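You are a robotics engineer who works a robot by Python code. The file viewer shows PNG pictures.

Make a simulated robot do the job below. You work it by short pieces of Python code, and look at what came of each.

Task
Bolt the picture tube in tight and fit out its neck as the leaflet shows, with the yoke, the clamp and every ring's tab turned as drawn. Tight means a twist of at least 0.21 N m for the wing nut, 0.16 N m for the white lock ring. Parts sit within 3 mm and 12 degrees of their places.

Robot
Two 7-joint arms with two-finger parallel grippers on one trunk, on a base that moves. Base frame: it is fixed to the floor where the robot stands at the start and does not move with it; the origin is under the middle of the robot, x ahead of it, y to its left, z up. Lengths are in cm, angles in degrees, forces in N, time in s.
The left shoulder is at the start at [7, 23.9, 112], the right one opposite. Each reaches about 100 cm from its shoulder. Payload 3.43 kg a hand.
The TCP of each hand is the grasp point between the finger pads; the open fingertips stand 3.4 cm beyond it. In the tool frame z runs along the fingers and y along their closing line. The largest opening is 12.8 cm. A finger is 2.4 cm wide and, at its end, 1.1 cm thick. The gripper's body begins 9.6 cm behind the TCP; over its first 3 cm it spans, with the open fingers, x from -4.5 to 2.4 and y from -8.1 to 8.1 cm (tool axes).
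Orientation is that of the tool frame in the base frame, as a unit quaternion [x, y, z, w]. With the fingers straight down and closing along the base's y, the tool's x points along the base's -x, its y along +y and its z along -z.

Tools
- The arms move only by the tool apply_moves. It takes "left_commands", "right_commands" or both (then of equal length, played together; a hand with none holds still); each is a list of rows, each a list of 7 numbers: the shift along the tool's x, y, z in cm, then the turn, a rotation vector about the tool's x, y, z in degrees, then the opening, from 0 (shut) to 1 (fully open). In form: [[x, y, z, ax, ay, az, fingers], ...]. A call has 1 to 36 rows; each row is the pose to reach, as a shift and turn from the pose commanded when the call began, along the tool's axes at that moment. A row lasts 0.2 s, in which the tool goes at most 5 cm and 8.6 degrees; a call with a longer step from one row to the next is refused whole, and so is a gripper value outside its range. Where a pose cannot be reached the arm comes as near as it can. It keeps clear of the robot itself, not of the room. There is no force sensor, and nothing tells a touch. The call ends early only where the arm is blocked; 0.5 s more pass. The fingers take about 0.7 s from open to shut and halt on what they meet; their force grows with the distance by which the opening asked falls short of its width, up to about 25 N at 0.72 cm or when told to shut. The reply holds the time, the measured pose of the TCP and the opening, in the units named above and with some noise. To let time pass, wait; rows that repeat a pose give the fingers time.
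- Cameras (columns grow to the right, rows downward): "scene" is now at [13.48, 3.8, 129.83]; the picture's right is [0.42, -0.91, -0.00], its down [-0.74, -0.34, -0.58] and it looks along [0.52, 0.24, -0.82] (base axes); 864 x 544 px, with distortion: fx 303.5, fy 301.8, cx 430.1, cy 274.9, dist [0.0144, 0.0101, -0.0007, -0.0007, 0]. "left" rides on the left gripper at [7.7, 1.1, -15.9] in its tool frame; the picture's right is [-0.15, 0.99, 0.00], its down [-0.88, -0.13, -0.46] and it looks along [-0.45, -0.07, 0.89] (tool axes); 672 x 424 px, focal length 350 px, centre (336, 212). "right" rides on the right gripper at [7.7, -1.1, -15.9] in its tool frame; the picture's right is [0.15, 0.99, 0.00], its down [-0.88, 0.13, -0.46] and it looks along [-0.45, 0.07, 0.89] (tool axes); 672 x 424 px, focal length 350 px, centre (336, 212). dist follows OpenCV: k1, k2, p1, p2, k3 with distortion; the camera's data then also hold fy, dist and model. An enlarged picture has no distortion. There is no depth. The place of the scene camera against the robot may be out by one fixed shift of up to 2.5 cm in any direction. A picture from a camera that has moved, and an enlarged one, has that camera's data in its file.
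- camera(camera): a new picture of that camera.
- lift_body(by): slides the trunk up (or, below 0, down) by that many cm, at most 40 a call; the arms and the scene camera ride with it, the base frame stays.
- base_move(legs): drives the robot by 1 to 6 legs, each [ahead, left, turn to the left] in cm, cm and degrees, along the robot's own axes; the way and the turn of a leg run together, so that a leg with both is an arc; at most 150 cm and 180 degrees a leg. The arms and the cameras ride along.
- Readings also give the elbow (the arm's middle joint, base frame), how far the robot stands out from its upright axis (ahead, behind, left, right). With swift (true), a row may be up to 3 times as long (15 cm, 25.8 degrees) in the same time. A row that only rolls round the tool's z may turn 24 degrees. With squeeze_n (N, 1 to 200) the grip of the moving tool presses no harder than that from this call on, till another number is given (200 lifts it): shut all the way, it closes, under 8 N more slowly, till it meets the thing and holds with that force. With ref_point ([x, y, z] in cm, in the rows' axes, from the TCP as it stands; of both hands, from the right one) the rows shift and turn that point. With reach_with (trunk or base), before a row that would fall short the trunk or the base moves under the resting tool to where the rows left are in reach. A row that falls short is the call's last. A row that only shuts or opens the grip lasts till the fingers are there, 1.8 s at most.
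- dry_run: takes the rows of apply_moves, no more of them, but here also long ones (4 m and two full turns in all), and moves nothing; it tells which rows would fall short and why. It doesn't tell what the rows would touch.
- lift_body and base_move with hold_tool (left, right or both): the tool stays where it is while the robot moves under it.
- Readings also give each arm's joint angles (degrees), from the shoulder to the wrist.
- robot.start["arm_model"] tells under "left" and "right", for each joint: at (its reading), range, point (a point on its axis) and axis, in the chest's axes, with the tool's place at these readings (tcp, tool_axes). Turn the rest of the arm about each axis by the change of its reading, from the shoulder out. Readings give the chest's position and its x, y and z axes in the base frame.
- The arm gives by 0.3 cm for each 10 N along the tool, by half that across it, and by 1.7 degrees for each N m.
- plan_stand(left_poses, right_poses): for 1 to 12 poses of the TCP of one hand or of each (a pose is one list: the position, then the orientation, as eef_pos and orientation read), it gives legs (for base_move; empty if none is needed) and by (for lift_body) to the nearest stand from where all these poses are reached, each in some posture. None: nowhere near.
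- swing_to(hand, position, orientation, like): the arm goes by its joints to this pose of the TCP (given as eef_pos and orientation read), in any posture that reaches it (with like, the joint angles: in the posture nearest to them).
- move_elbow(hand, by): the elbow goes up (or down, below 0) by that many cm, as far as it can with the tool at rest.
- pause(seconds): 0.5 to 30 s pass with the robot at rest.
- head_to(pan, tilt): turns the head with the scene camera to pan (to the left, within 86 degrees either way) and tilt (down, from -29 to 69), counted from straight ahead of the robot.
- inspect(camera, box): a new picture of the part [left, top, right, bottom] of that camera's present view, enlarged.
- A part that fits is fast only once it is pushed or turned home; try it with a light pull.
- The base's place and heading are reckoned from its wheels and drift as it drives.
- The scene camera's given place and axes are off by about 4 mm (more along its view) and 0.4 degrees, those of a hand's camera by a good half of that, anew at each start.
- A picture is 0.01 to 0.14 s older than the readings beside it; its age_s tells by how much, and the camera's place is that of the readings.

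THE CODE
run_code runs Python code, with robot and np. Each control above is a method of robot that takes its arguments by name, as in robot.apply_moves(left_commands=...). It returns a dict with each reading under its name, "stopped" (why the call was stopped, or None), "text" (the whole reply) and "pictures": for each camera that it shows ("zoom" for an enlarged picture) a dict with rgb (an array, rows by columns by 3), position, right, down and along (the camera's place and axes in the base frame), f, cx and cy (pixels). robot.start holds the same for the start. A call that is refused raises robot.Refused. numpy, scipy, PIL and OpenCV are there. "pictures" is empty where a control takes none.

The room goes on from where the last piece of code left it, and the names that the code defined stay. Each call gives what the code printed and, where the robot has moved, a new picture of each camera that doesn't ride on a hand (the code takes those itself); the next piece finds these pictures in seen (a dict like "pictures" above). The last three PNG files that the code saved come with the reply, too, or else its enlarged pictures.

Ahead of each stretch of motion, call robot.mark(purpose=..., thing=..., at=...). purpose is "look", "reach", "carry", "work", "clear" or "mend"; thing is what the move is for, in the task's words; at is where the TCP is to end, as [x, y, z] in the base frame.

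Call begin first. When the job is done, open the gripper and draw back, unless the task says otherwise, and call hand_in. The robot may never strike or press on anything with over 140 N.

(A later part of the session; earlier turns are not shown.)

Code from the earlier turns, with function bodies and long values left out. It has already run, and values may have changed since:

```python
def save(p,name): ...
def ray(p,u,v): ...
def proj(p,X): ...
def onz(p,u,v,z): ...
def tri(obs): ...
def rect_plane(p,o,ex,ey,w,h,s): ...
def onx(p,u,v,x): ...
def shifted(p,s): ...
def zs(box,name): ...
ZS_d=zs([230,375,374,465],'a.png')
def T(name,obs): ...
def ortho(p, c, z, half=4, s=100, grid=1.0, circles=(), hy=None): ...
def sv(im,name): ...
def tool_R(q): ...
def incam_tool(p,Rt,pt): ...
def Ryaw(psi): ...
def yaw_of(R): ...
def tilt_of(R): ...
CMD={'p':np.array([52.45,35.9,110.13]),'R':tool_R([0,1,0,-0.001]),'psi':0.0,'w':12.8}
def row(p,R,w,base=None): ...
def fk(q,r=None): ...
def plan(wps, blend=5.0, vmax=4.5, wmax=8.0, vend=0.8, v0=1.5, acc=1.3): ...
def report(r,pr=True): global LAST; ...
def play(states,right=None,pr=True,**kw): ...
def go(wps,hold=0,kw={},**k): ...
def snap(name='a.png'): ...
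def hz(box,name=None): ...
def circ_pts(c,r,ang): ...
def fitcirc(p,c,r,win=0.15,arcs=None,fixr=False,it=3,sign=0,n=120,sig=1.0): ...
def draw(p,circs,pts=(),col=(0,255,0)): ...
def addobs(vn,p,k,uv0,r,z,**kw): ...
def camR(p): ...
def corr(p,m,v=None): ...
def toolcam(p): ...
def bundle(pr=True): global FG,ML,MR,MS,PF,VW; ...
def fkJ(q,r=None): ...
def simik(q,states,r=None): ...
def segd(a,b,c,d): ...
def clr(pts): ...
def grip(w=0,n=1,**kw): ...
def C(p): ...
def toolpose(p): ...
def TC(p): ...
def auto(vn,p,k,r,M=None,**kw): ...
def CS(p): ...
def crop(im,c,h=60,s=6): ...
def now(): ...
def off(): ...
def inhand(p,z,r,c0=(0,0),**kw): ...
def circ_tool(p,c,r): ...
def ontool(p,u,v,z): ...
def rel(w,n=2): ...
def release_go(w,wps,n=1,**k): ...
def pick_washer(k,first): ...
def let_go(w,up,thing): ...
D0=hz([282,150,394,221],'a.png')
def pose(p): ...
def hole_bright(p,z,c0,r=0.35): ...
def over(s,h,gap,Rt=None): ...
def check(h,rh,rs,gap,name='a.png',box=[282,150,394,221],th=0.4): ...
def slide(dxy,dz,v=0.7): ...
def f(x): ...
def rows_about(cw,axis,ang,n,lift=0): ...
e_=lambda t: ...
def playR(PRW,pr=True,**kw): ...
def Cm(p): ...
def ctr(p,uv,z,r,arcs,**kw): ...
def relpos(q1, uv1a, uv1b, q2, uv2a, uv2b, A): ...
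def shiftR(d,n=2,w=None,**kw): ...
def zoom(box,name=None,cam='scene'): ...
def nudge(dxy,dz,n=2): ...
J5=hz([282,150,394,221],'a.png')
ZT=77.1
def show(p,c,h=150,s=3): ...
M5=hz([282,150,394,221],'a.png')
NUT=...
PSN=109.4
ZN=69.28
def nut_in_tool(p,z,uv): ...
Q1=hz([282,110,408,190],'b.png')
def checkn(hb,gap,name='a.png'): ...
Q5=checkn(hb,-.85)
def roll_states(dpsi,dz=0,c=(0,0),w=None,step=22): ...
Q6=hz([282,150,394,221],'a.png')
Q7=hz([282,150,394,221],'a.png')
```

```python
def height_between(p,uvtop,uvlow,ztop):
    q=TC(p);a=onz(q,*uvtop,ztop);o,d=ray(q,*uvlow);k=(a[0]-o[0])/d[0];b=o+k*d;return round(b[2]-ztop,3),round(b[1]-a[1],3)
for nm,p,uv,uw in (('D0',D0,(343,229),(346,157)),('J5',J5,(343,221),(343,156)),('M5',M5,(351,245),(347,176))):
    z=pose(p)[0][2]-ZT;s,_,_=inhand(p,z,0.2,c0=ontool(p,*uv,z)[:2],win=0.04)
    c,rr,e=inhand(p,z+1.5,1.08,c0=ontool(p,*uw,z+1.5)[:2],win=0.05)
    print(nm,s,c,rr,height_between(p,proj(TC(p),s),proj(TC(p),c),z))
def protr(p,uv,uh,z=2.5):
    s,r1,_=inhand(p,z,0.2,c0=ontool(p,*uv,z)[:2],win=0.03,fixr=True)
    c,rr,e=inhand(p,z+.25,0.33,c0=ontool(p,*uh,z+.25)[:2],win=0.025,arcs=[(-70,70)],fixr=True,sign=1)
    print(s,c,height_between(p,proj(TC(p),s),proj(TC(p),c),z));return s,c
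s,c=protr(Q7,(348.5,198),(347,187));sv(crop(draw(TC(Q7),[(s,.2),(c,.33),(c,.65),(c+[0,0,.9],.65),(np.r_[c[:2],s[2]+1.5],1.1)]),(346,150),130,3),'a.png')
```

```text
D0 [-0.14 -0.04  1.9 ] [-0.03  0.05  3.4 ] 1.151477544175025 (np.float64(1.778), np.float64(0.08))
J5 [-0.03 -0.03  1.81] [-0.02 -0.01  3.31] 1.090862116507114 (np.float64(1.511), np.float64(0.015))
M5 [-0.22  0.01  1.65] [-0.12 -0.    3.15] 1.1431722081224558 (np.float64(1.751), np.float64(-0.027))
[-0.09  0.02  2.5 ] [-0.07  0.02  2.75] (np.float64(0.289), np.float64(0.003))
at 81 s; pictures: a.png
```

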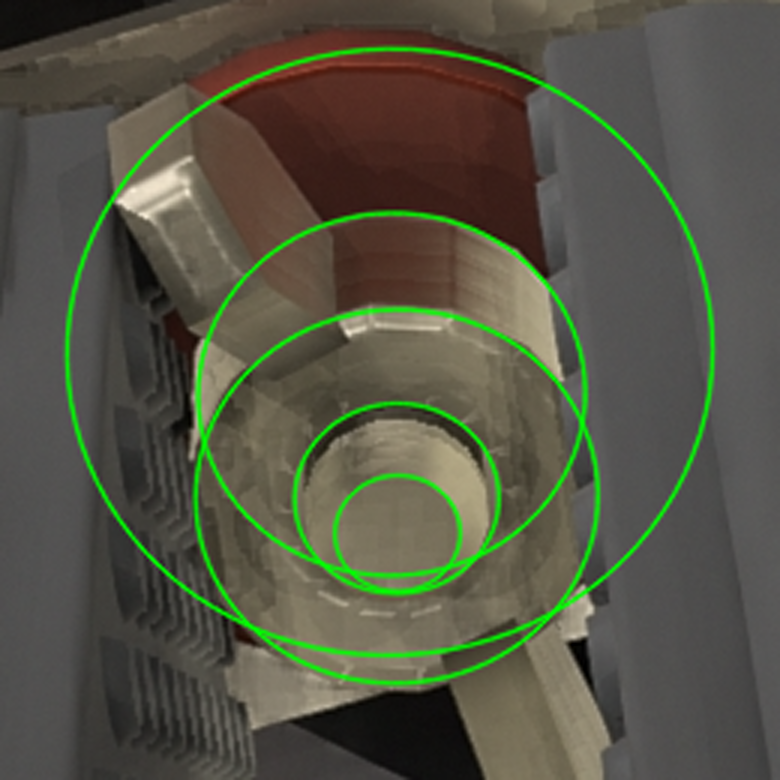

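```python
def wind(dpsi,shift=(0,0,0),w=3.7):
    pre=rel(w,1);p0=CMD['p'].copy();sh=CMD['R']@np.array(shift,float)
    st=roll_states(dpsi,0,w=w,step=23)
    for i,s in enumerate(st): s[:3]+=sh*(i+1)/len(st)
    return pre+st
play(wind(218,(-0.07,0,-0.1)))
R1=hz([282,150,394,221],'a.png');print(pose(R1)[0])
```

```text
t=84.3 pos=[38.23 32.55 79.71] err=[-0.14  0.1  -0.16] psi=165.0 dyaw=0.18 tilt=[-0.26 -0.2 ] w=3.71 j=[92.5, 68.9, -110.5, 140.3, -103.6, 77.6, 57.9] elbow=[25.44, 62.78, 111.42] chestz=111.68 
[38.33 32.53 79.75]
at 84 s; pictures: scene, a.png
```

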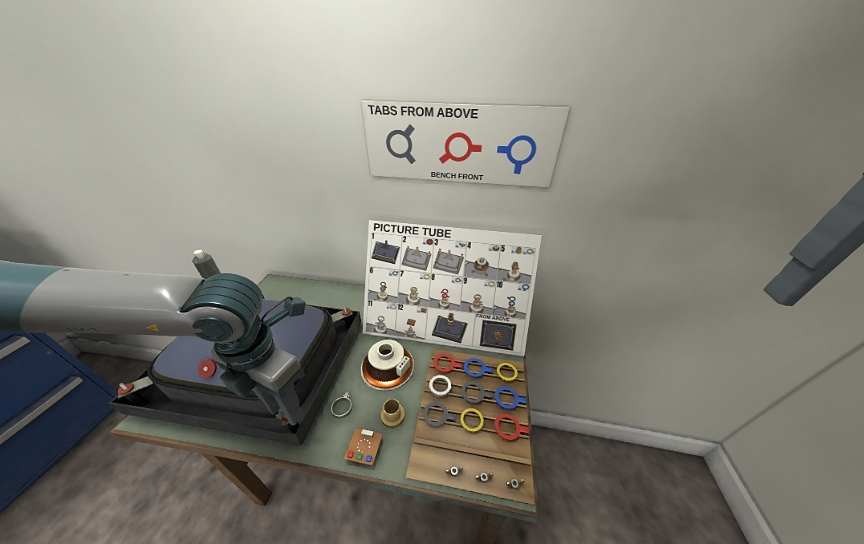

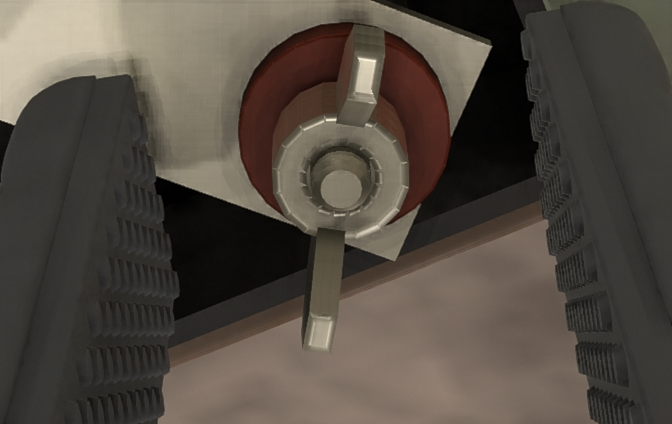

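```python
def stroke(dpsi,dz=0.05,c=(0,0),close=True,shift=(0,0),**kw):
    pre=[]
    if close:
        p1=CMD['p']+CMD['R']@[shift[0],shift[1],0]
        pre=[np.r_[p1,CMD['psi'],0]]
    sv_=dict(CMD)
    if close: CMD['p']=p1
    st=roll_states(dpsi,dz,c=c,w=0,step=23);CMD.update(sv_)
    return play(pre+st,**kw)
def wing_angle(p,a,b,z=2.05):
    A=ontool(p,*a,z);B=ontool(p,*b,z);return -np.degrees(np.arctan2((A-B)[1],(A-B)[0])),(A+B)/2
print(wing_angle(R1,(366,72),(321,330)),ontool(R1,341,189,2.62))
stroke(-225,0.04,c=(-.04,0),shift=(0,-.04),squeeze_n=16)
R2=hz([282,150,394,221],'a.png');print(pose(R2)[0],yaw_of(pose(R2)[1]))
```

```text
(np.float64(-17.775703358374603), array([ 0.04, -0.03,  2.05])) [-0.04 -0.05  2.62]
t=88.5 pos=[38.25 32.6  79.55] err=[-0.07  0.07 -0.28] psi=-60.0 dyaw=-0.10 tilt=[ 0.1  -0.06] w=1.19 j=[103.4, 67.0, -123.4, 140.7, -103.6, 72.7, -165.7] elbow=[25.91, 62.47, 113.93] chestz=111.39 
[38.34 32.49 79.62] -60.08502971206014
at 88 s; pictures: scene, a.png
```

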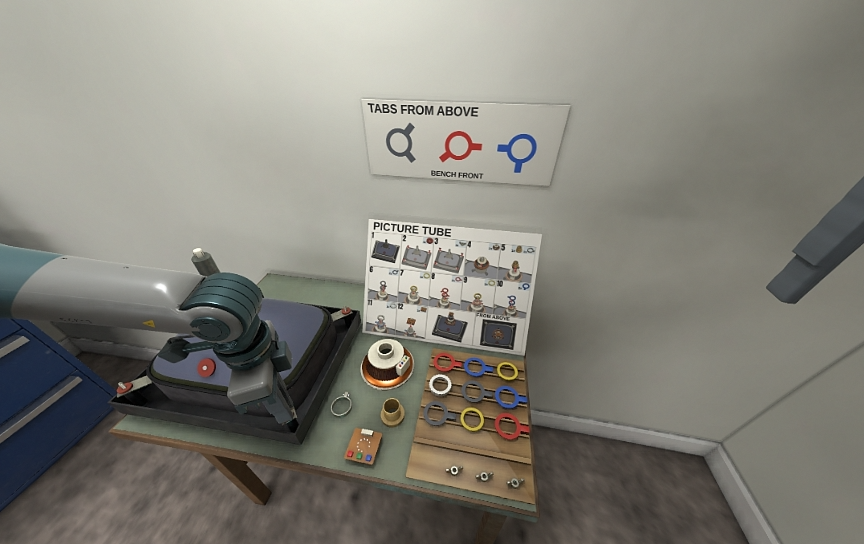

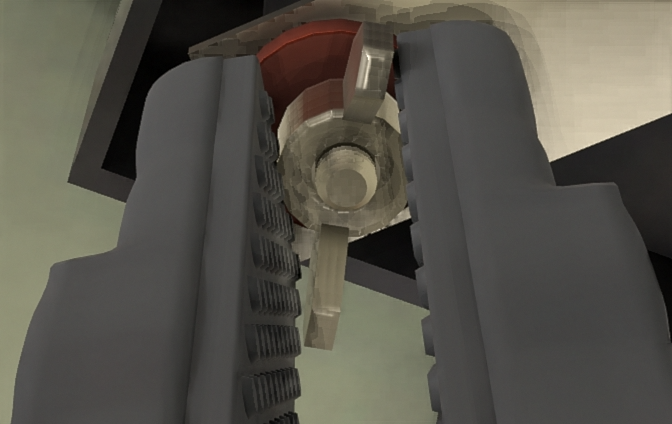

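```python
protr(R1,(341,189),(341,177));protr(R2,(347,188),(346,174))
play(wind(333))
R3=hz([282,150,394,221],'a.png')
stroke(-333,0.08)
R4=hz([282,150,394,221],'b.png');print(pose(R4)[0],yaw_of(pose(R4)[1]))
```

```text
[ 0.01 -0.04  2.5 ] [ 0.06 -0.01  2.75] (np.float64(0.388), np.float64(0.022))
[0.01 0.01 2.5 ] [0.05 0.02 2.75] (np.float64(0.367), np.float64(0.001))
t=92.6 pos=[38.18 32.53 79.65] err=[-0.14 -0.   -0.18] psi=273.0 dyaw=0.32 tilt=[0. 0.] w=3.73 j=[87.1, 69.5, -104.5, 140.5, -104.2, 79.8, 165.7] elbow=[24.9, 63.04, 110.01] chestz=111.93 
t=97.6 pos=[38.31 32.43 79.56] err=[-0.01 -0.1  -0.19] psi=-60.0 dyaw=0.25 tilt=[-0.16 -0.04] w=1.23 j=[102.2, 67.1, -122.9, 140.3, -103.9, 72.6, -165.9] elbow=[26.1, 62.33, 113.98] chestz=111.88 
[38.28 32.45 79.55] -59.94243425463649
at 98 s; pictures: scene, a.png, b.png
```

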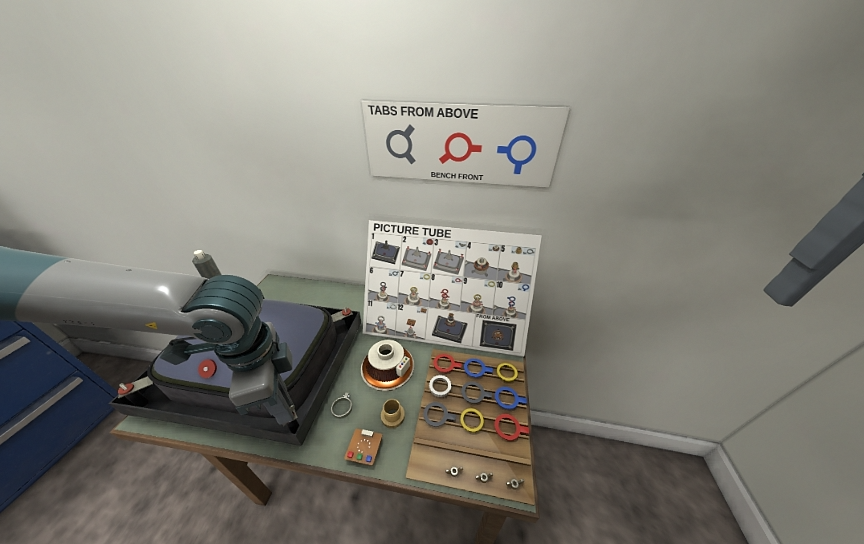

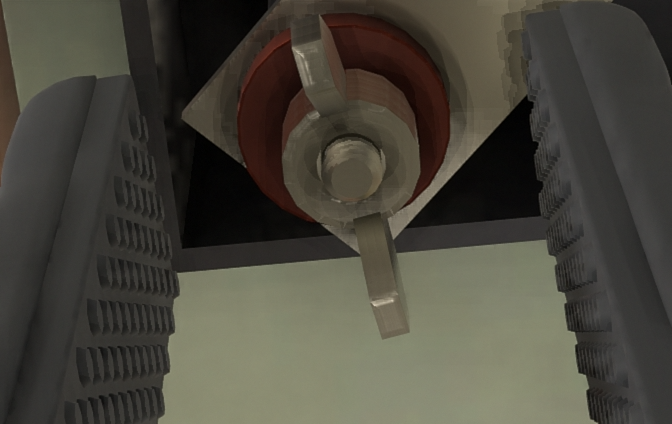

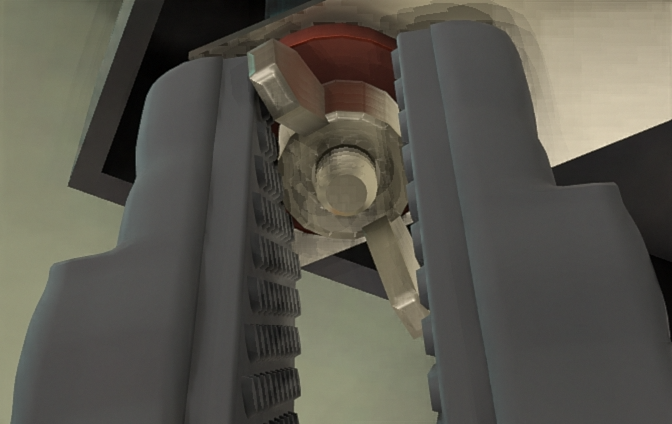

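```python
protr(R3,(349,182),(351,163));protr(R4,(347,195),(346,177))
play(wind(185))
R5=hz([282,150,394,221],'a.png')
def tq():
    p=hz([282,150,394,221]);y=(yaw_of(toolpose(p)[1])-CMD['psi']+180)%360-180;print('  pic dyaw',round(y,2));return p
print((yaw_of(toolpose(R5)[1])-CMD['psi']+180)%360-180)
stroke(-25,0.0);R6=tq();save(R6,'b.png')
```

```text
[0.1  0.08 2.5 ] [0.14 0.09 2.75] (np.float64(0.349), np.float64(0.004))
[-0.05  0.    2.5 ] [0.04 0.02 2.75] (np.float64(0.454), np.float64(0.004))
t=100.6 pos=[38.05 32.5  79.5 ] err=[-0.27 -0.03 -0.25] psi=125.0 dyaw=0.33 tilt=[ 0. -0.] w=3.72 j=[94.6, 68.5, -113.2, 140.5, -103.8, 76.8, 18.6] elbow=[25.54, 62.53, 112.27] chestz=111.62 
0.18448626701837156
t=103.2 pos=[38.26 32.54 79.59] err=[-0.06  0.01 -0.16] psi=100.0 dyaw=0.14 tilt=[0.31 0.19] w=1.22 j=[96.4, 68.5, -115.3, 140.8, -104.2, 76.0, -6.3] elbow=[25.61, 62.5, 112.08] chestz=111.43 
  pic dyaw -0.12
at 103 s; pictures: scene, a.png, b.png
```

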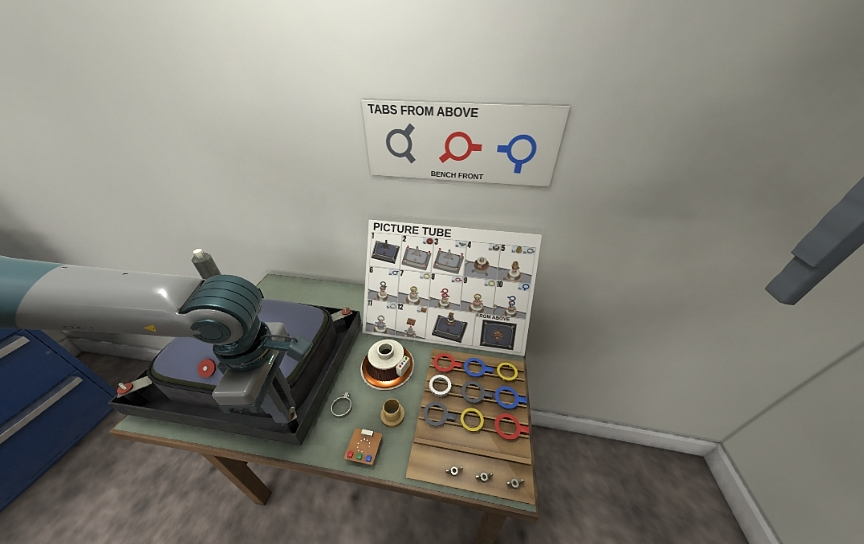

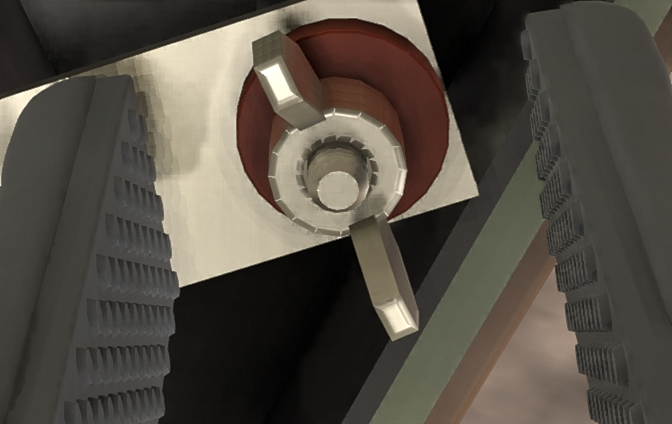

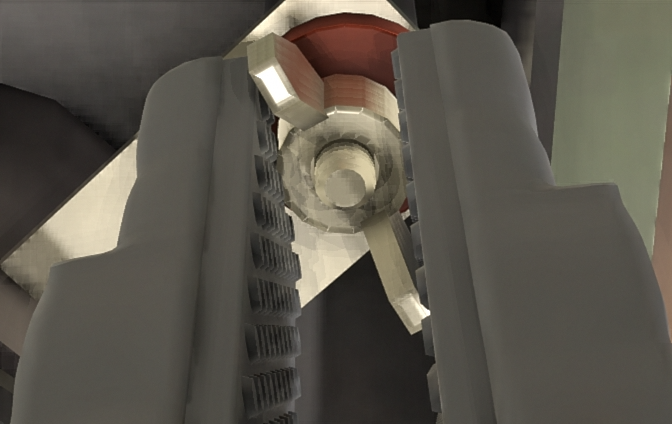

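```python
def tighten(psimin,step=35,wlim=1.36,dzper=0.1):
    while CMD['psi']-psimin>8:
        d=min(step,CMD['psi']-psimin)
        r=stroke(-d,dzper*d/360,close=False,pr=False);p=hz([282,150,394,221]);y=(yaw_of(toolpose(p)[1])-CMD['psi']+180)%360-180
        y2=(yaw_of(tool_R(r['left_orientation']))-CMD['psi']+180)%360-180
        print(f"psi={CMD['psi']:.0f} w={r['left_width']} dyaw={y2:.2f} pic={y:.2f} z={r['left_eef_pos'][2]} elbow={r['left_elbow'][2]} j7={r['left_joint angles'][6]}")
        if r['left_width']>wlim: return True,p
    return False,p
ok,R7=tighten(-60,step=32);save(R7,'a.png');print(ok)
```

```text
psi=68 w=1.22 dyaw=0.08 pic=0.01 z=79.58 elbow=112.6 j7=-38.2
psi=36 w=1.22 dyaw=0.11 pic=-0.08 z=79.57 elbow=113.06 j7=-69.9
psi=4 w=1.22 dyaw=0.01 pic=0.06 z=79.56 elbow=113.16 j7=-101.7
psi=-28 w=1.22 dyaw=-0.13 pic=-0.35 z=79.55 elbow=114.1 j7=-133.8
psi=-60 w=1.22 dyaw=-0.10 pic=-0.09 z=79.54 elbow=114.13 j7=-165.5
False
at 109 s; pictures: scene, a.png
```

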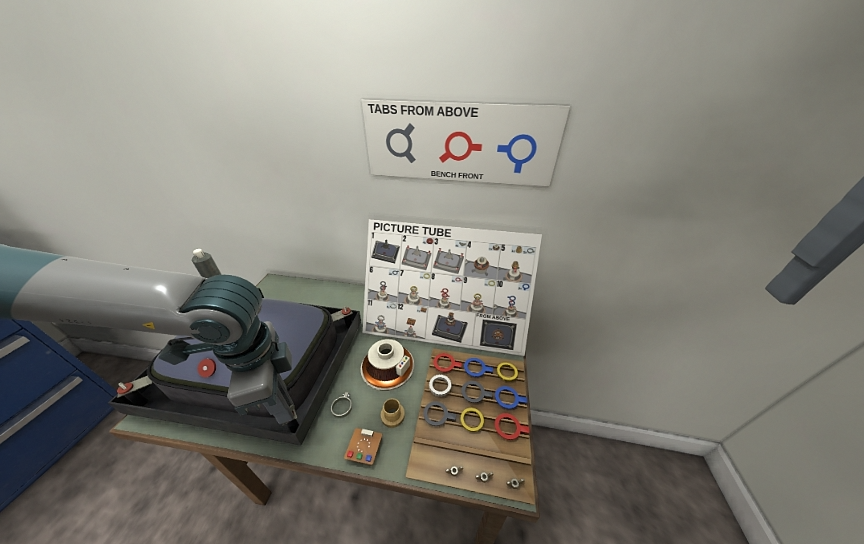

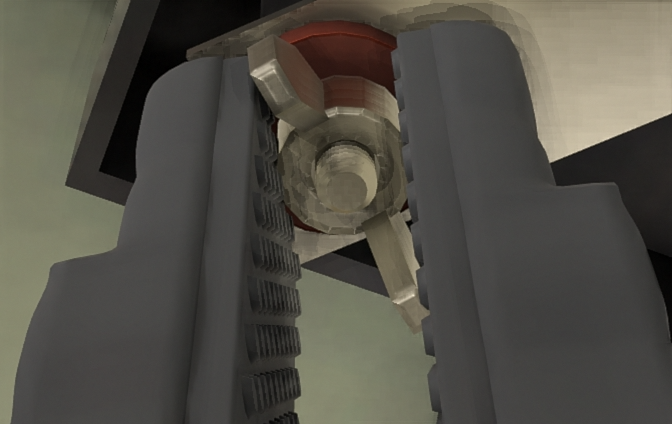

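```python
protr(R5,(338,191),(339,173));protr(R6,(346,188),(345,170));s,c=protr(R7,(346,191),(345,171))
sv(np.hstack([crop(p['rgb'],(346,150),140,2)[:,80:480] for p in (Q7,R4,R7)]),'a.png')
sv(np.hstack([crop(p['rgb'],cc,40,4) for p,cc in ((Q7,(347,190)),(R2,(346,178)),(R4,(346,181)),(R7,(345,175)))]),'b.png')
```

```text
[ 0.   -0.07  2.5 ] [ 0.14 -0.06  2.75] (np.float64(0.59), np.float64(-0.008))
[ 0.02 -0.    2.5 ] [0.09 0.02 2.75] (np.float64(0.444), np.float64(0.01))
[-0.02  0.01  2.5 ] [0.09 0.02 2.75] (np.float64(0.514), np.float64(-0.001))
at 109 s; pictures: a.png, b.png
```

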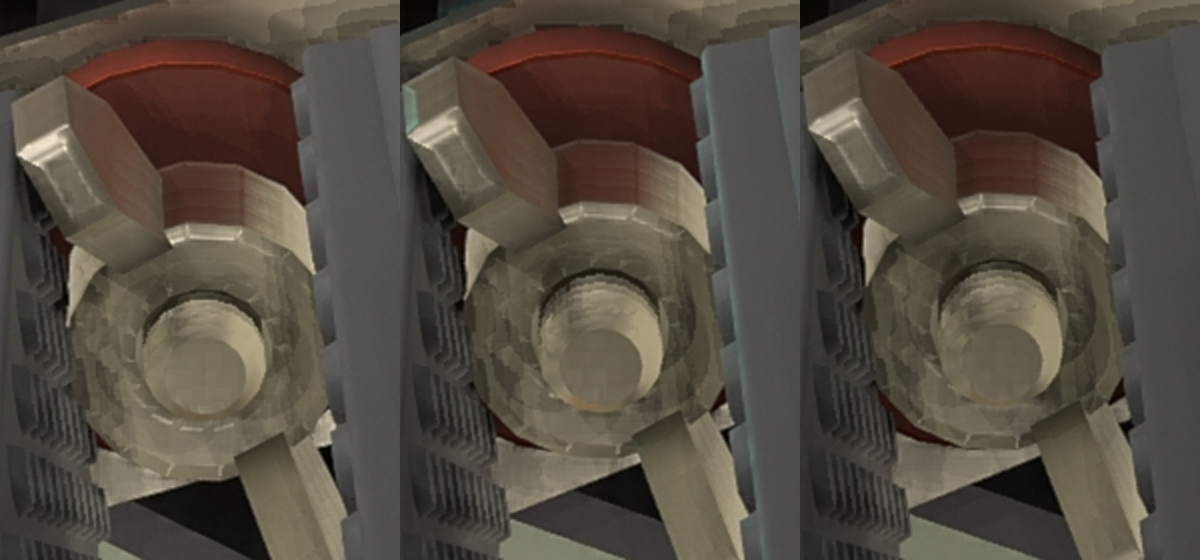

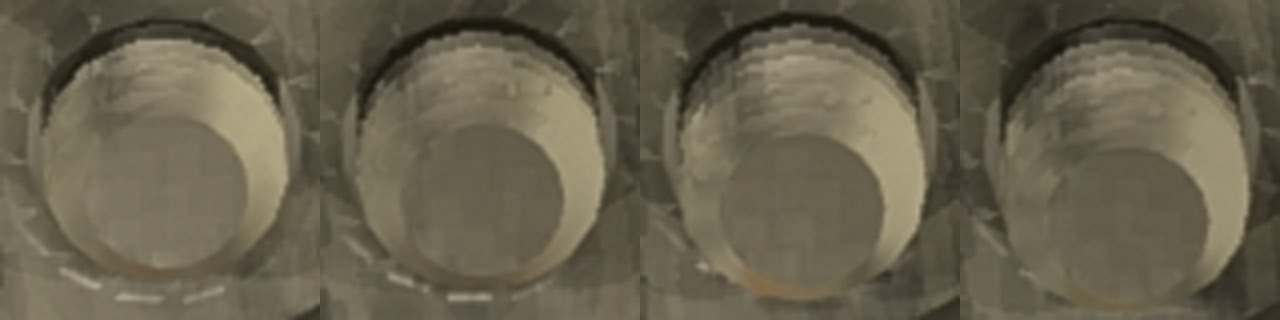

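```python
play(wind(215,(0,0,0.05)))
stroke(-55,0.01)
R8=tq()
ok,R9=tighten(-60,step=32);save(R9,'a.png');print(ok)
```

```text
t=111.9 pos=[38.29 32.42 79.41] err=[-0.03 -0.11 -0.24] psi=155.0 dyaw=0.29 tilt=[-0.11  0.02] w=3.72 j=[91.4, 68.7, -110.3, 140.3, -104.6, 77.6, 48.3] elbow=[25.31, 63.04, 111.05] chestz=111.86 
t=114.4 pos=[38.25 32.46 79.46] err=[-0.07 -0.07 -0.18] psi=100.0 dyaw=-0.02 tilt=[ 0.25 -0.06] w=1.23 j=[95.4, 68.6, -114.4, 140.7, -104.5, 76.2, -6.4] elbow=[25.75, 62.74, 111.68] chestz=111.54 
  pic dyaw -0.15
psi=68 w=1.23 dyaw=-0.27 pic=-0.45 z=79.45 elbow=112.78 j7=-38.5
psi=36 w=1.23 dyaw=-0.36 pic=-0.44 z=79.44 elbow=112.94 j7=-70.3
psi=4 w=1.22 dyaw=-0.33 pic=-0.36 z=79.43 elbow=113.29 j7=-102.0
psi=-28 w=1.22 dyaw=0.12 pic=-0.17 z=79.42 elbow=113.56 j7=-133.7
psi=-60 w=1.21 dyaw=-0.00 pic=-0.25 z=79.42 elbow=114.28 j7=-165.9
False
at 120 s; pictures: scene, a.png
```

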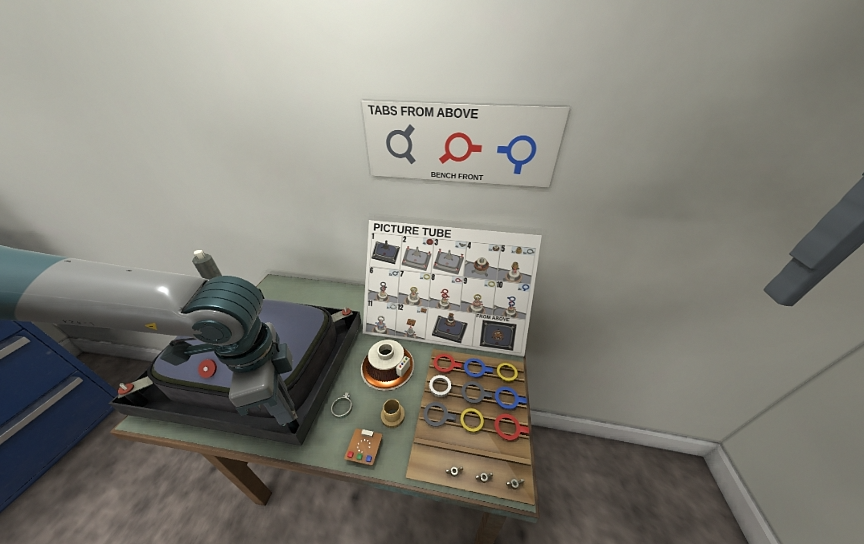

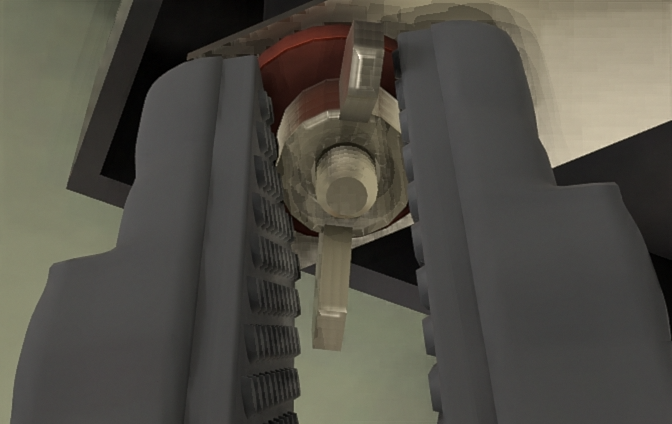

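```python
protr(R9,(347,197),(346,174))
play(wind(333))
R10=hz([282,150,394,221],'b.png')
stroke(-45,0.01)
R8=tq()
ok,R9=tighten(-60,step=41.2);save(R9,'a.png');print(ok)
```

```text
[-0.07  0.    2.5 ] [0.06 0.02 2.75] (np.float64(0.564), np.float64(0.005))
t=124.1 pos=[38.09 32.36 79.3 ] err=[-0.23 -0.17 -0.3 ] psi=273.0 dyaw=0.24 tilt=[0.16 0.  ] w=3.72 j=[88.5, 69.3, -106.2, 140.6, -104.3, 79.1, 165.7] elbow=[25.01, 63.04, 110.19] chestz=111.39 
t=126.4 pos=[38.1  32.4  79.31] err=[-0.22 -0.13 -0.28] psi=228.0 dyaw=-0.10 tilt=[-0.1  -0.05] w=1.21 j=[89.6, 69.1, -107.6, 140.4, -104.2, 78.7, 120.7] elbow=[25.31, 62.85, 110.45] chestz=111.58 
  pic dyaw -0.21
psi=187 w=1.22 dyaw=-0.15 pic=-0.13 z=79.19 elbow=110.72 j7=79.7
psi=146 w=1.22 dyaw=-0.04 pic=-0.09 z=79.3 elbow=111.24 j7=38.7
psi=104 w=1.22 dyaw=-0.02 pic=-0.06 z=79.25 elbow=111.74 j7=-2.1
psi=63 w=1.22 dyaw=-0.02 pic=0.00 z=79.25 elbow=112.23 j7=-42.7
psi=22 w=1.29 dyaw=0.60 pic=0.55 z=79.29 elbow=112.71 j7=-83.4
psi=-19 w=1.77 dyaw=1.01 pic=0.95 z=79.42 elbow=113.52 j7=-123.8
True
at 133 s; pictures: scene, b.png, a.png
```

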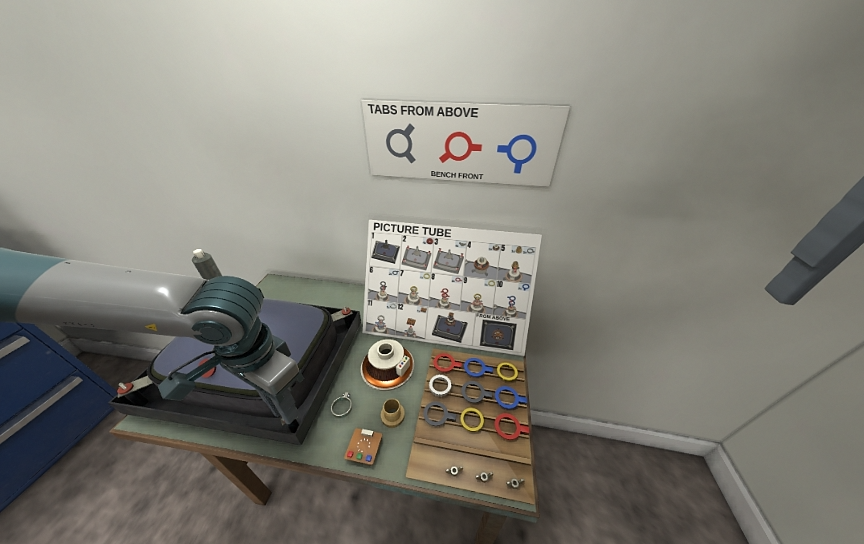

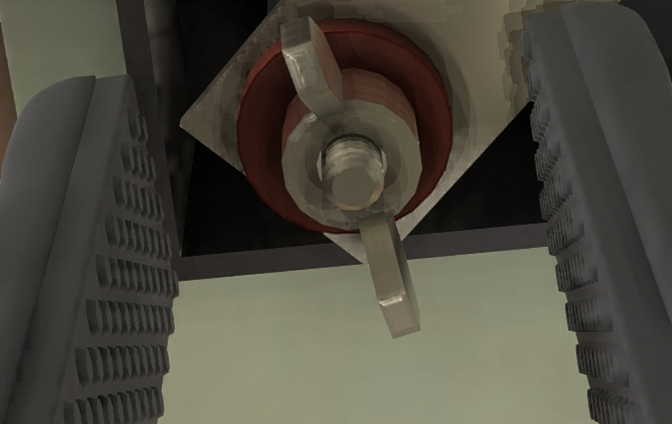

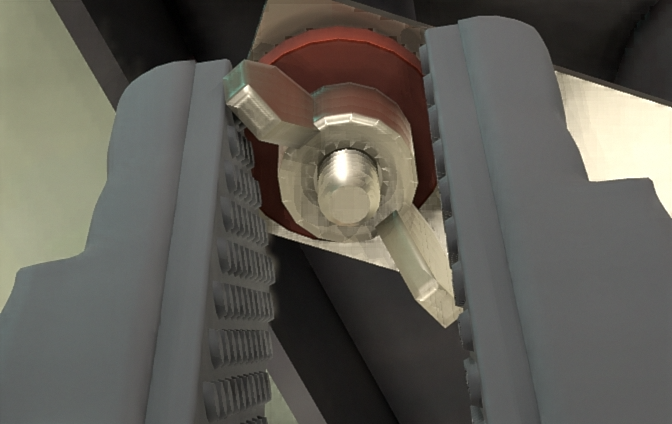

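```python
robot.mark(purpose='clear',thing='wing nut on the front right stud',at=list(CMD['p']+[0,0,4]))
grip(3.7);R11=hz([282,150,394,221],'a.png')
PSG=PSN+15
def reach_nut(i,pre):
    tg=NUT[i]+[0.12,0.12,0];tg[2]=74.6
    robot.mark(purpose='reach',thing='wing nut',at=[NUT[i][0],NUT[i][1],72.1])
    go(pre+[(tg+[0,0,3],PSG,2.7),(tg,PSG,2.7,1.8)],blend=6,vend=0.5,wmax=8.4)
    p=hz([282,130,394,201],'b.png');print(pose(p)[0]);return p
O3=reach_nut(1,[(CMD['p']+[0,0,4],-19,3.7),([41.5,18,83],60,2.7)])
```

```text
t=133.9 pos=[38.34 32.37 79.32] err=[ 0.02 -0.16 -0.2 ] psi=-19.2 dyaw=0.31 tilt=[0.26 0.19] w=3.66 j=[101.5, 66.9, -122.2, 140.6, -104.5, 73.0, -124.4] elbow=[26.63, 62.44, 113.77] chestz=111.45 
t=138.8 pos=[36.73  1.25 74.54] err=[-0.2  -0.06 -0.06] psi=124.4 dyaw=0.06 tilt=[-0.2   0.11] w=2.69 j=[83.1, 15.1, -107.7, 129.4, -107.9, 79.5, 61.5] elbow=[48.75, 32.31, 105.31] chestz=111.54 
[36.81  1.21 74.56]
at 139 s; pictures: scene, a.png, b.png
```

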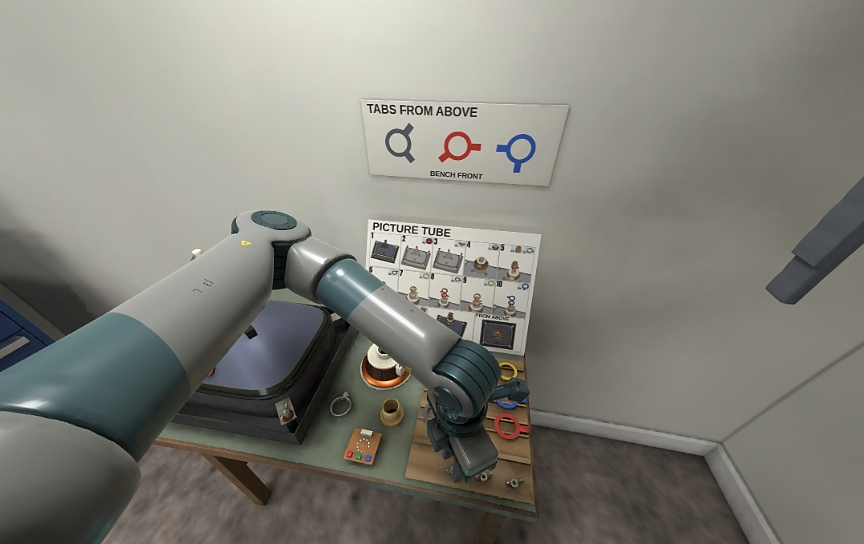

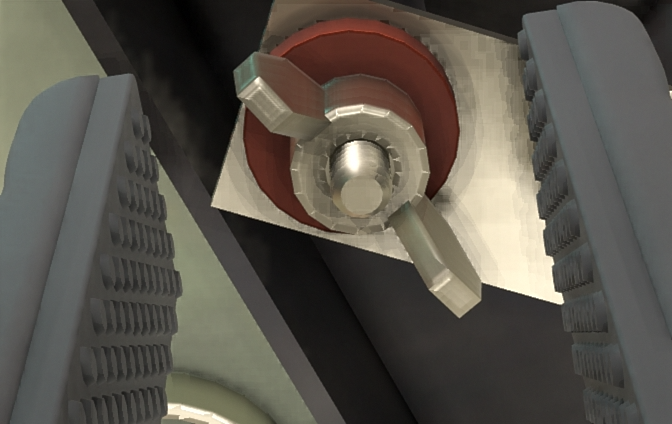

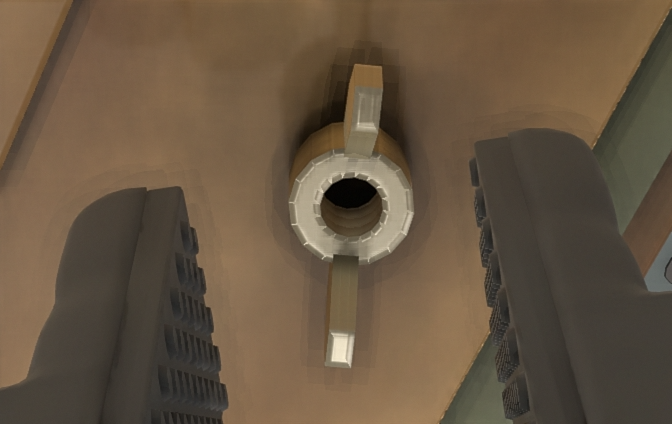

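```python
def grab_nut(p,uv,a,b):
    z=pose(p)[0][2]-ZN
    c=ontool(p,*uv,z);ang,m=wing_angle(p,a,b,z-.8);print(c,m,ang)
    tg=CMD['p']+CMD['R']@[c[0]-0.02,c[1],z-2.75]
    st=list(plan([(tg,CMD['psi'],2.7)],vmax=1.2,v0=0.8,vend=0.4));st+=[st[-1],np.r_[st[-1][:4],0]]
    play(st,squeeze_n=25)
    p=hz([282,150,394,221],'c.png');zn=pose(p)[0][2]-ZN;print(zn);return p,zn
O4,zn=grab_nut(O3,(351,207),(367,108),(340,348))
robot.mark(purpose='carry',thing='wing nut onto the rear left stud',at=[65.66,66.3,80])
go([(CMD['p']+[0,0,6],PSG+10,0),([41.5,20,87],205,0),([38,42,91],262,0),([39,67,90],300,0),([58,67,88],335,0),([65.75,66.45,86],352,0)],blend=9,wmax=13)
Q1=hz([282,110,408,190],'a.png');print(pose(Q1)[0]);Q1n=hz([282,150,394,221],'b.png')
```

```text
[0.02 0.11 5.28] [0.04 0.12 4.48] -14.548351583020501
t=140.5 pos=[36.78  1.1  71.83] err=[-0.06 -0.15 -0.24] psi=124.4 dyaw=0.16 tilt=[0.21 0.15] w=1.19 j=[80.3, 14.7, -109.6, 127.8, -111.7, 79.1, 61.5] elbow=[48.48, 31.92, 103.18] chestz=111.54 
2.6258243551590397
Traceback (most recent call last):
  File "code78", line 11, in <module>
    go([(CMD['p']+[0,0,6],PSG+10,0),([41.5,20,87],205,0),([38,42,91],262,0),([39,67,90],300,0),([58,67,88],335,0),([65.75,66.45,86],352,0)],blend=9,wmax=13)
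    ~~^^^^^^^^^^^^^^^^^^^^^^^^^^^^^^^^^^^^^^^^^^^^^^^^^^^^^^^^^^^^^^^^^^^^^^^^^^^^^^^^^^^^^^^^^^^^^^^^^^^^^^^^^^^^^^^^^^^^^^^^^^^^^^^^^^^^^^^^^^^^^^^^^^^^^^
  File "code17", line 62, in go
    return play(st,**kw)
  File "code17", line 55, in play
    r=robot.apply_moves(left_commands=rows,**kw)
Refused: row 3 steps farther than a row can; nothing moved
at 140 s; pictures: scene, c.png
```

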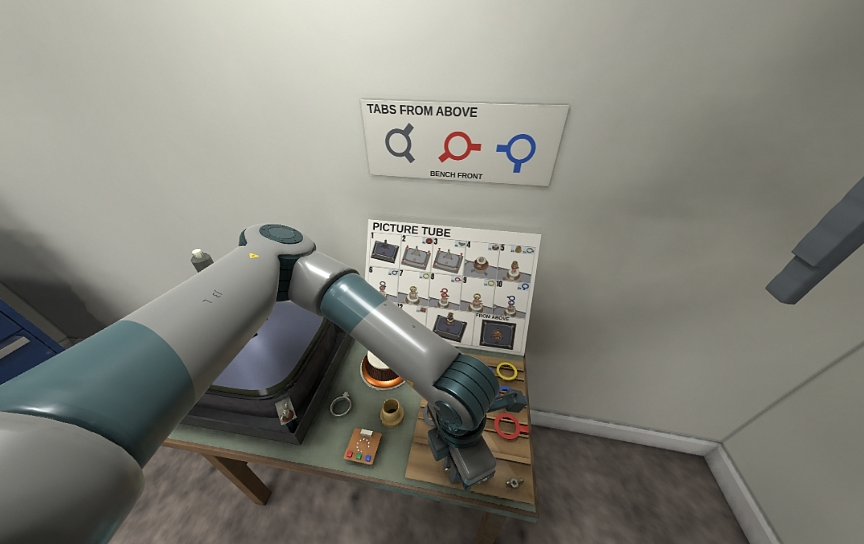

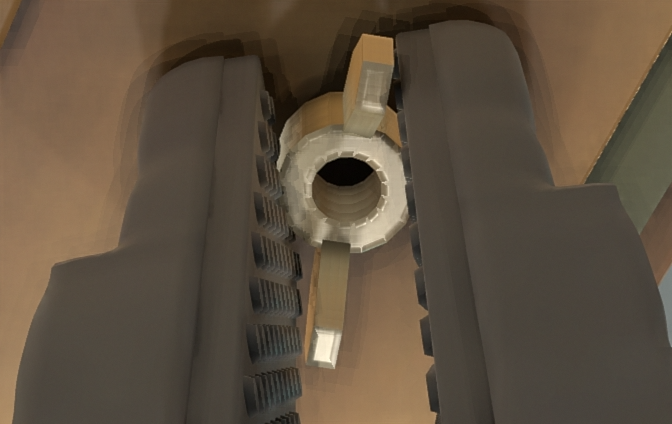

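```python
go([(CMD['p']+[0,0,6],PSG+10,0),([41.5,20,87],200,0),([38,42,92],255,0),([39,67,90],300,0),([58,67,88],335,0),([65.75,66.45,86],352,0)],blend=9,wmax=8.4)
Q1=hz([282,110,408,190],'a.png');print(pose(Q1)[0]);Q1n=hz([282,150,394,221])
def nutview(p,cn,name='b.png'):
    q=TC(p);sv(np.hstack([crop(draw(q,[(cn,.65),(cn,.33),(cn+[0,0,.9],.33),(cn+[0,0,.9],.65)]),(346,175),90,3),crop(p['rgb'],(346,175),90,3)]),name)
cn=ontool(O4,347,188,2.68);print(cn);nutview(Q1n,cn)
```

```text
t=147.6 pos=[65.65 66.59 85.68] err=[-0.1   0.14 -0.32] psi=352.0 dyaw=-0.26 tilt=[0.01 0.11] w=1.19 j=[91.4, 58.0, -97.0, 50.4, -85.8, 85.8, 163.9] elbow=[32.17, 58.32, 112.16] chestz=111.46 
[65.71 66.6  85.75]
[-0.06  0.01  2.68]
at 148 s; pictures: scene, a.png, b.png
```

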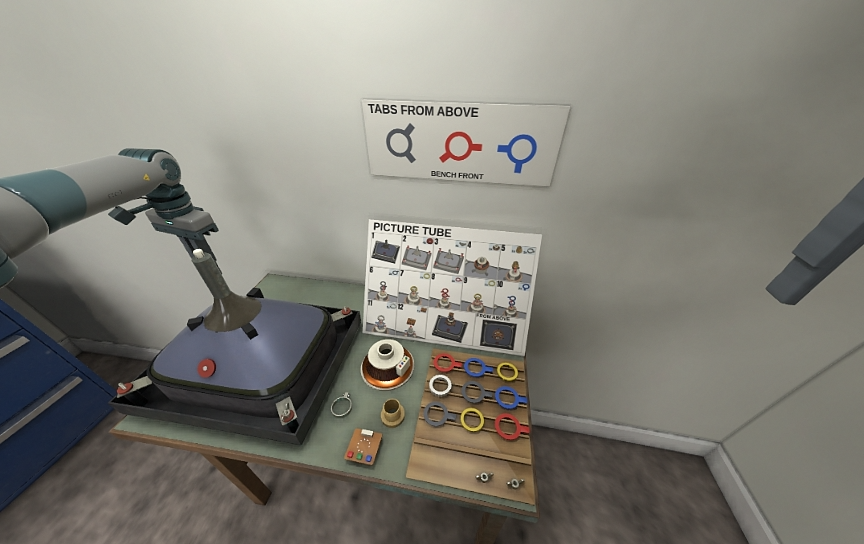

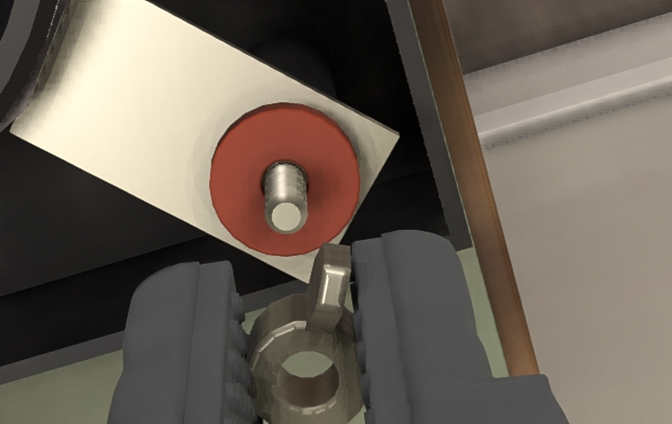

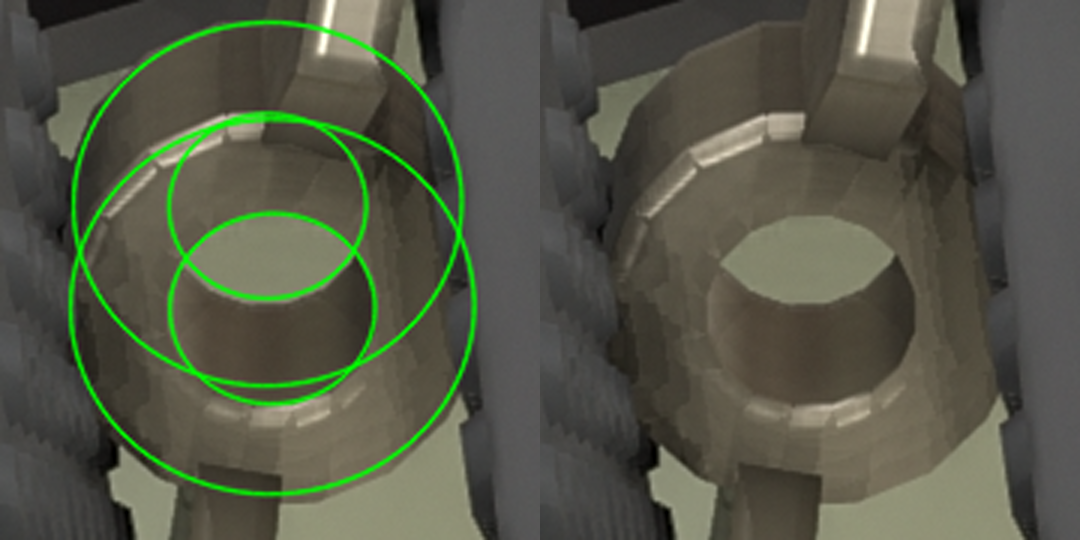

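```python
cn=np.array([-0.07,0.005,2.68]);hb=cn+[0,0,0.9]
t,Rt=pose(Q1);s=ontool(Q1,286,216,t[2]-ZT);print(s,t+Rt@s)
go([(over(s,hb,0.15),CMD['psi'],0)],vmax=1.8,vend=0.3)
Q2=checkn(hb,.15)
```

```text
[-0.07 -0.2   8.65] [65.75 66.41 77.1 ]
t=148.8 pos=[65.58 66.09 80.93] err=[-0.14 -0.16 -0.15] psi=352.0 dyaw=-0.26 tilt=[0.01 0.11] w=1.19 j=[86.6, 57.7, -96.8, 50.4, -85.3, 81.2, 164.3] elbow=[32.46, 58.31, 109.69] chestz=111.46 
crop centre px [345 154] pose [65.61 66.08 81.  ] gap 0.3222673896181174
at 149 s; pictures: scene, a.png
```

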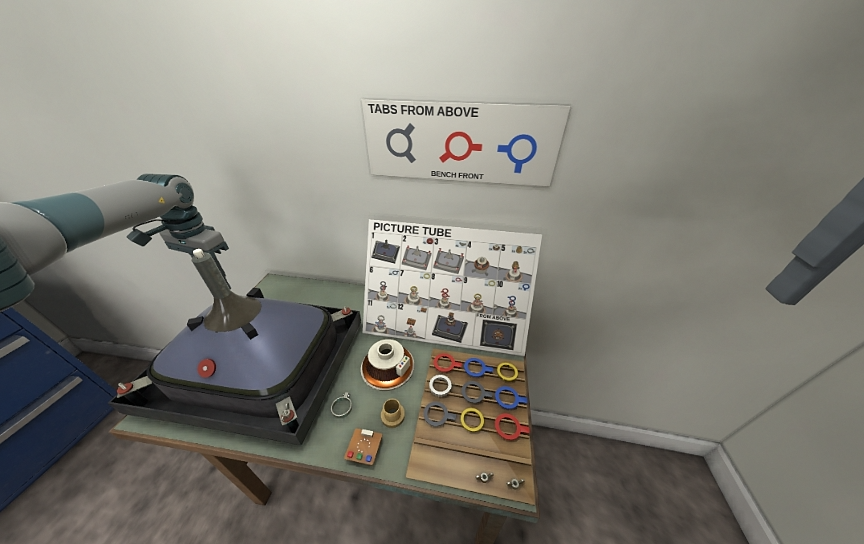

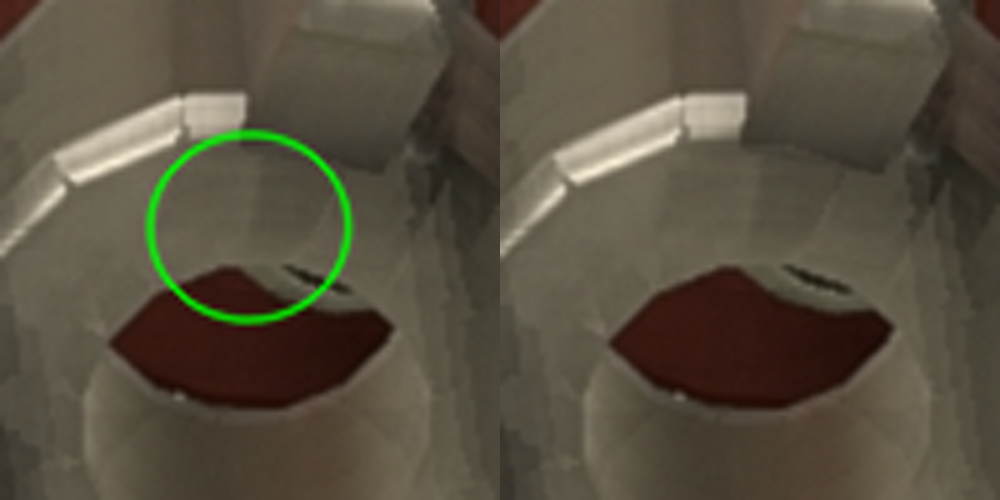

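```python
nudge([-0.02,0.18],0.2,2)
Q3=checkn(hb,.05)
```

```text
t=149.5 pos=[65.56 66.38 80.75] err=[-0.21 -0.04 -0.13] psi=352.0 dyaw=-0.26 tilt=[-0.11  0.12] w=1.19 j=[86.4, 57.4, -96.7, 49.5, -85.2, 81.2, 163.6] elbow=[32.8, 58.04, 109.49] chestz=111.45 
crop centre px [345 154] pose [65.65 66.34 80.88] gap 0.19880655491335908
at 150 s; pictures: scene, a.png
```

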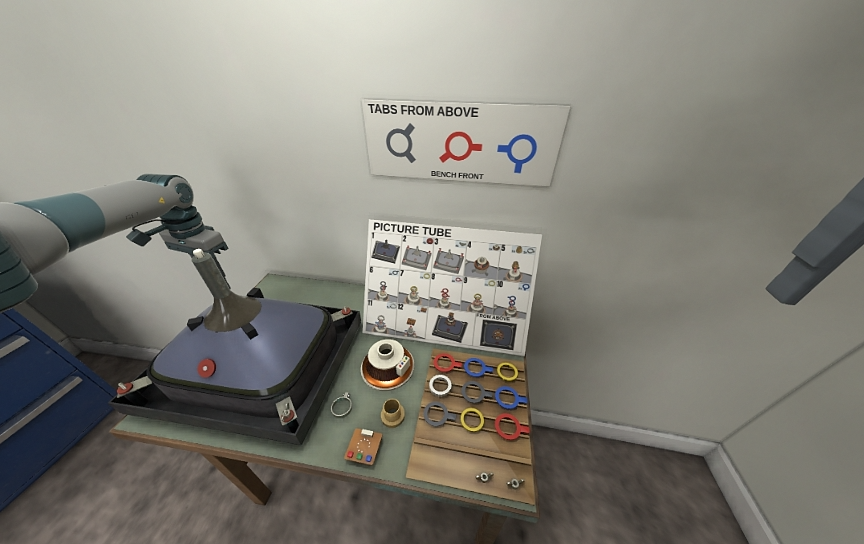

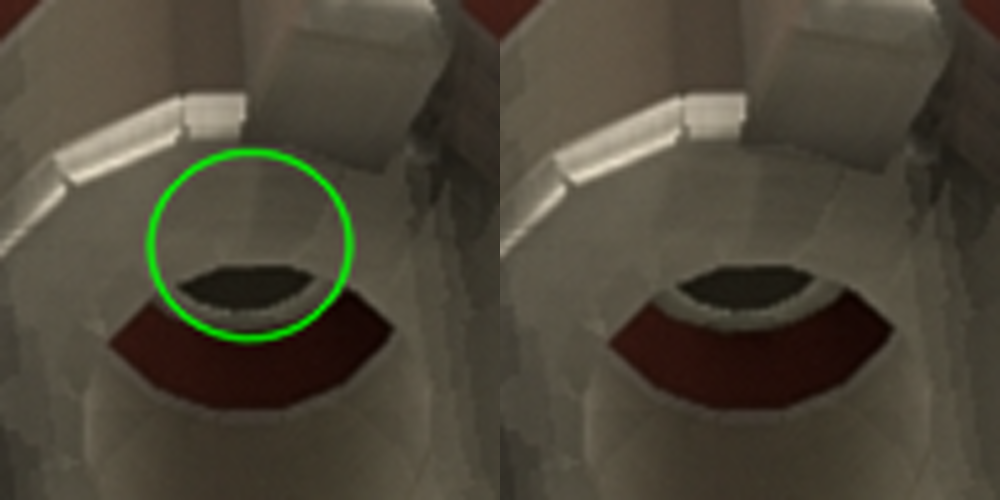

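```python
nudge([0.01,-0.01],0.9,4)
Q4=checkn(hb,-.72);save(Q4,'b.png')
```

```text
t=150.7 pos=[65.64 66.4  79.94] err=[-0.12 -0.01 -0.04] psi=352.0 dyaw=-0.26 tilt=[-0.11  0.12] w=1.19 j=[85.4, 57.0, -96.6, 48.7, -85.0, 80.3, 163.2] elbow=[32.72, 57.89, 108.76] chestz=111.46 
crop centre px [345 154] pose [65.74 66.38 79.96] gap -0.7186644538081328
at 151 s; pictures: scene, a.png, b.png
```

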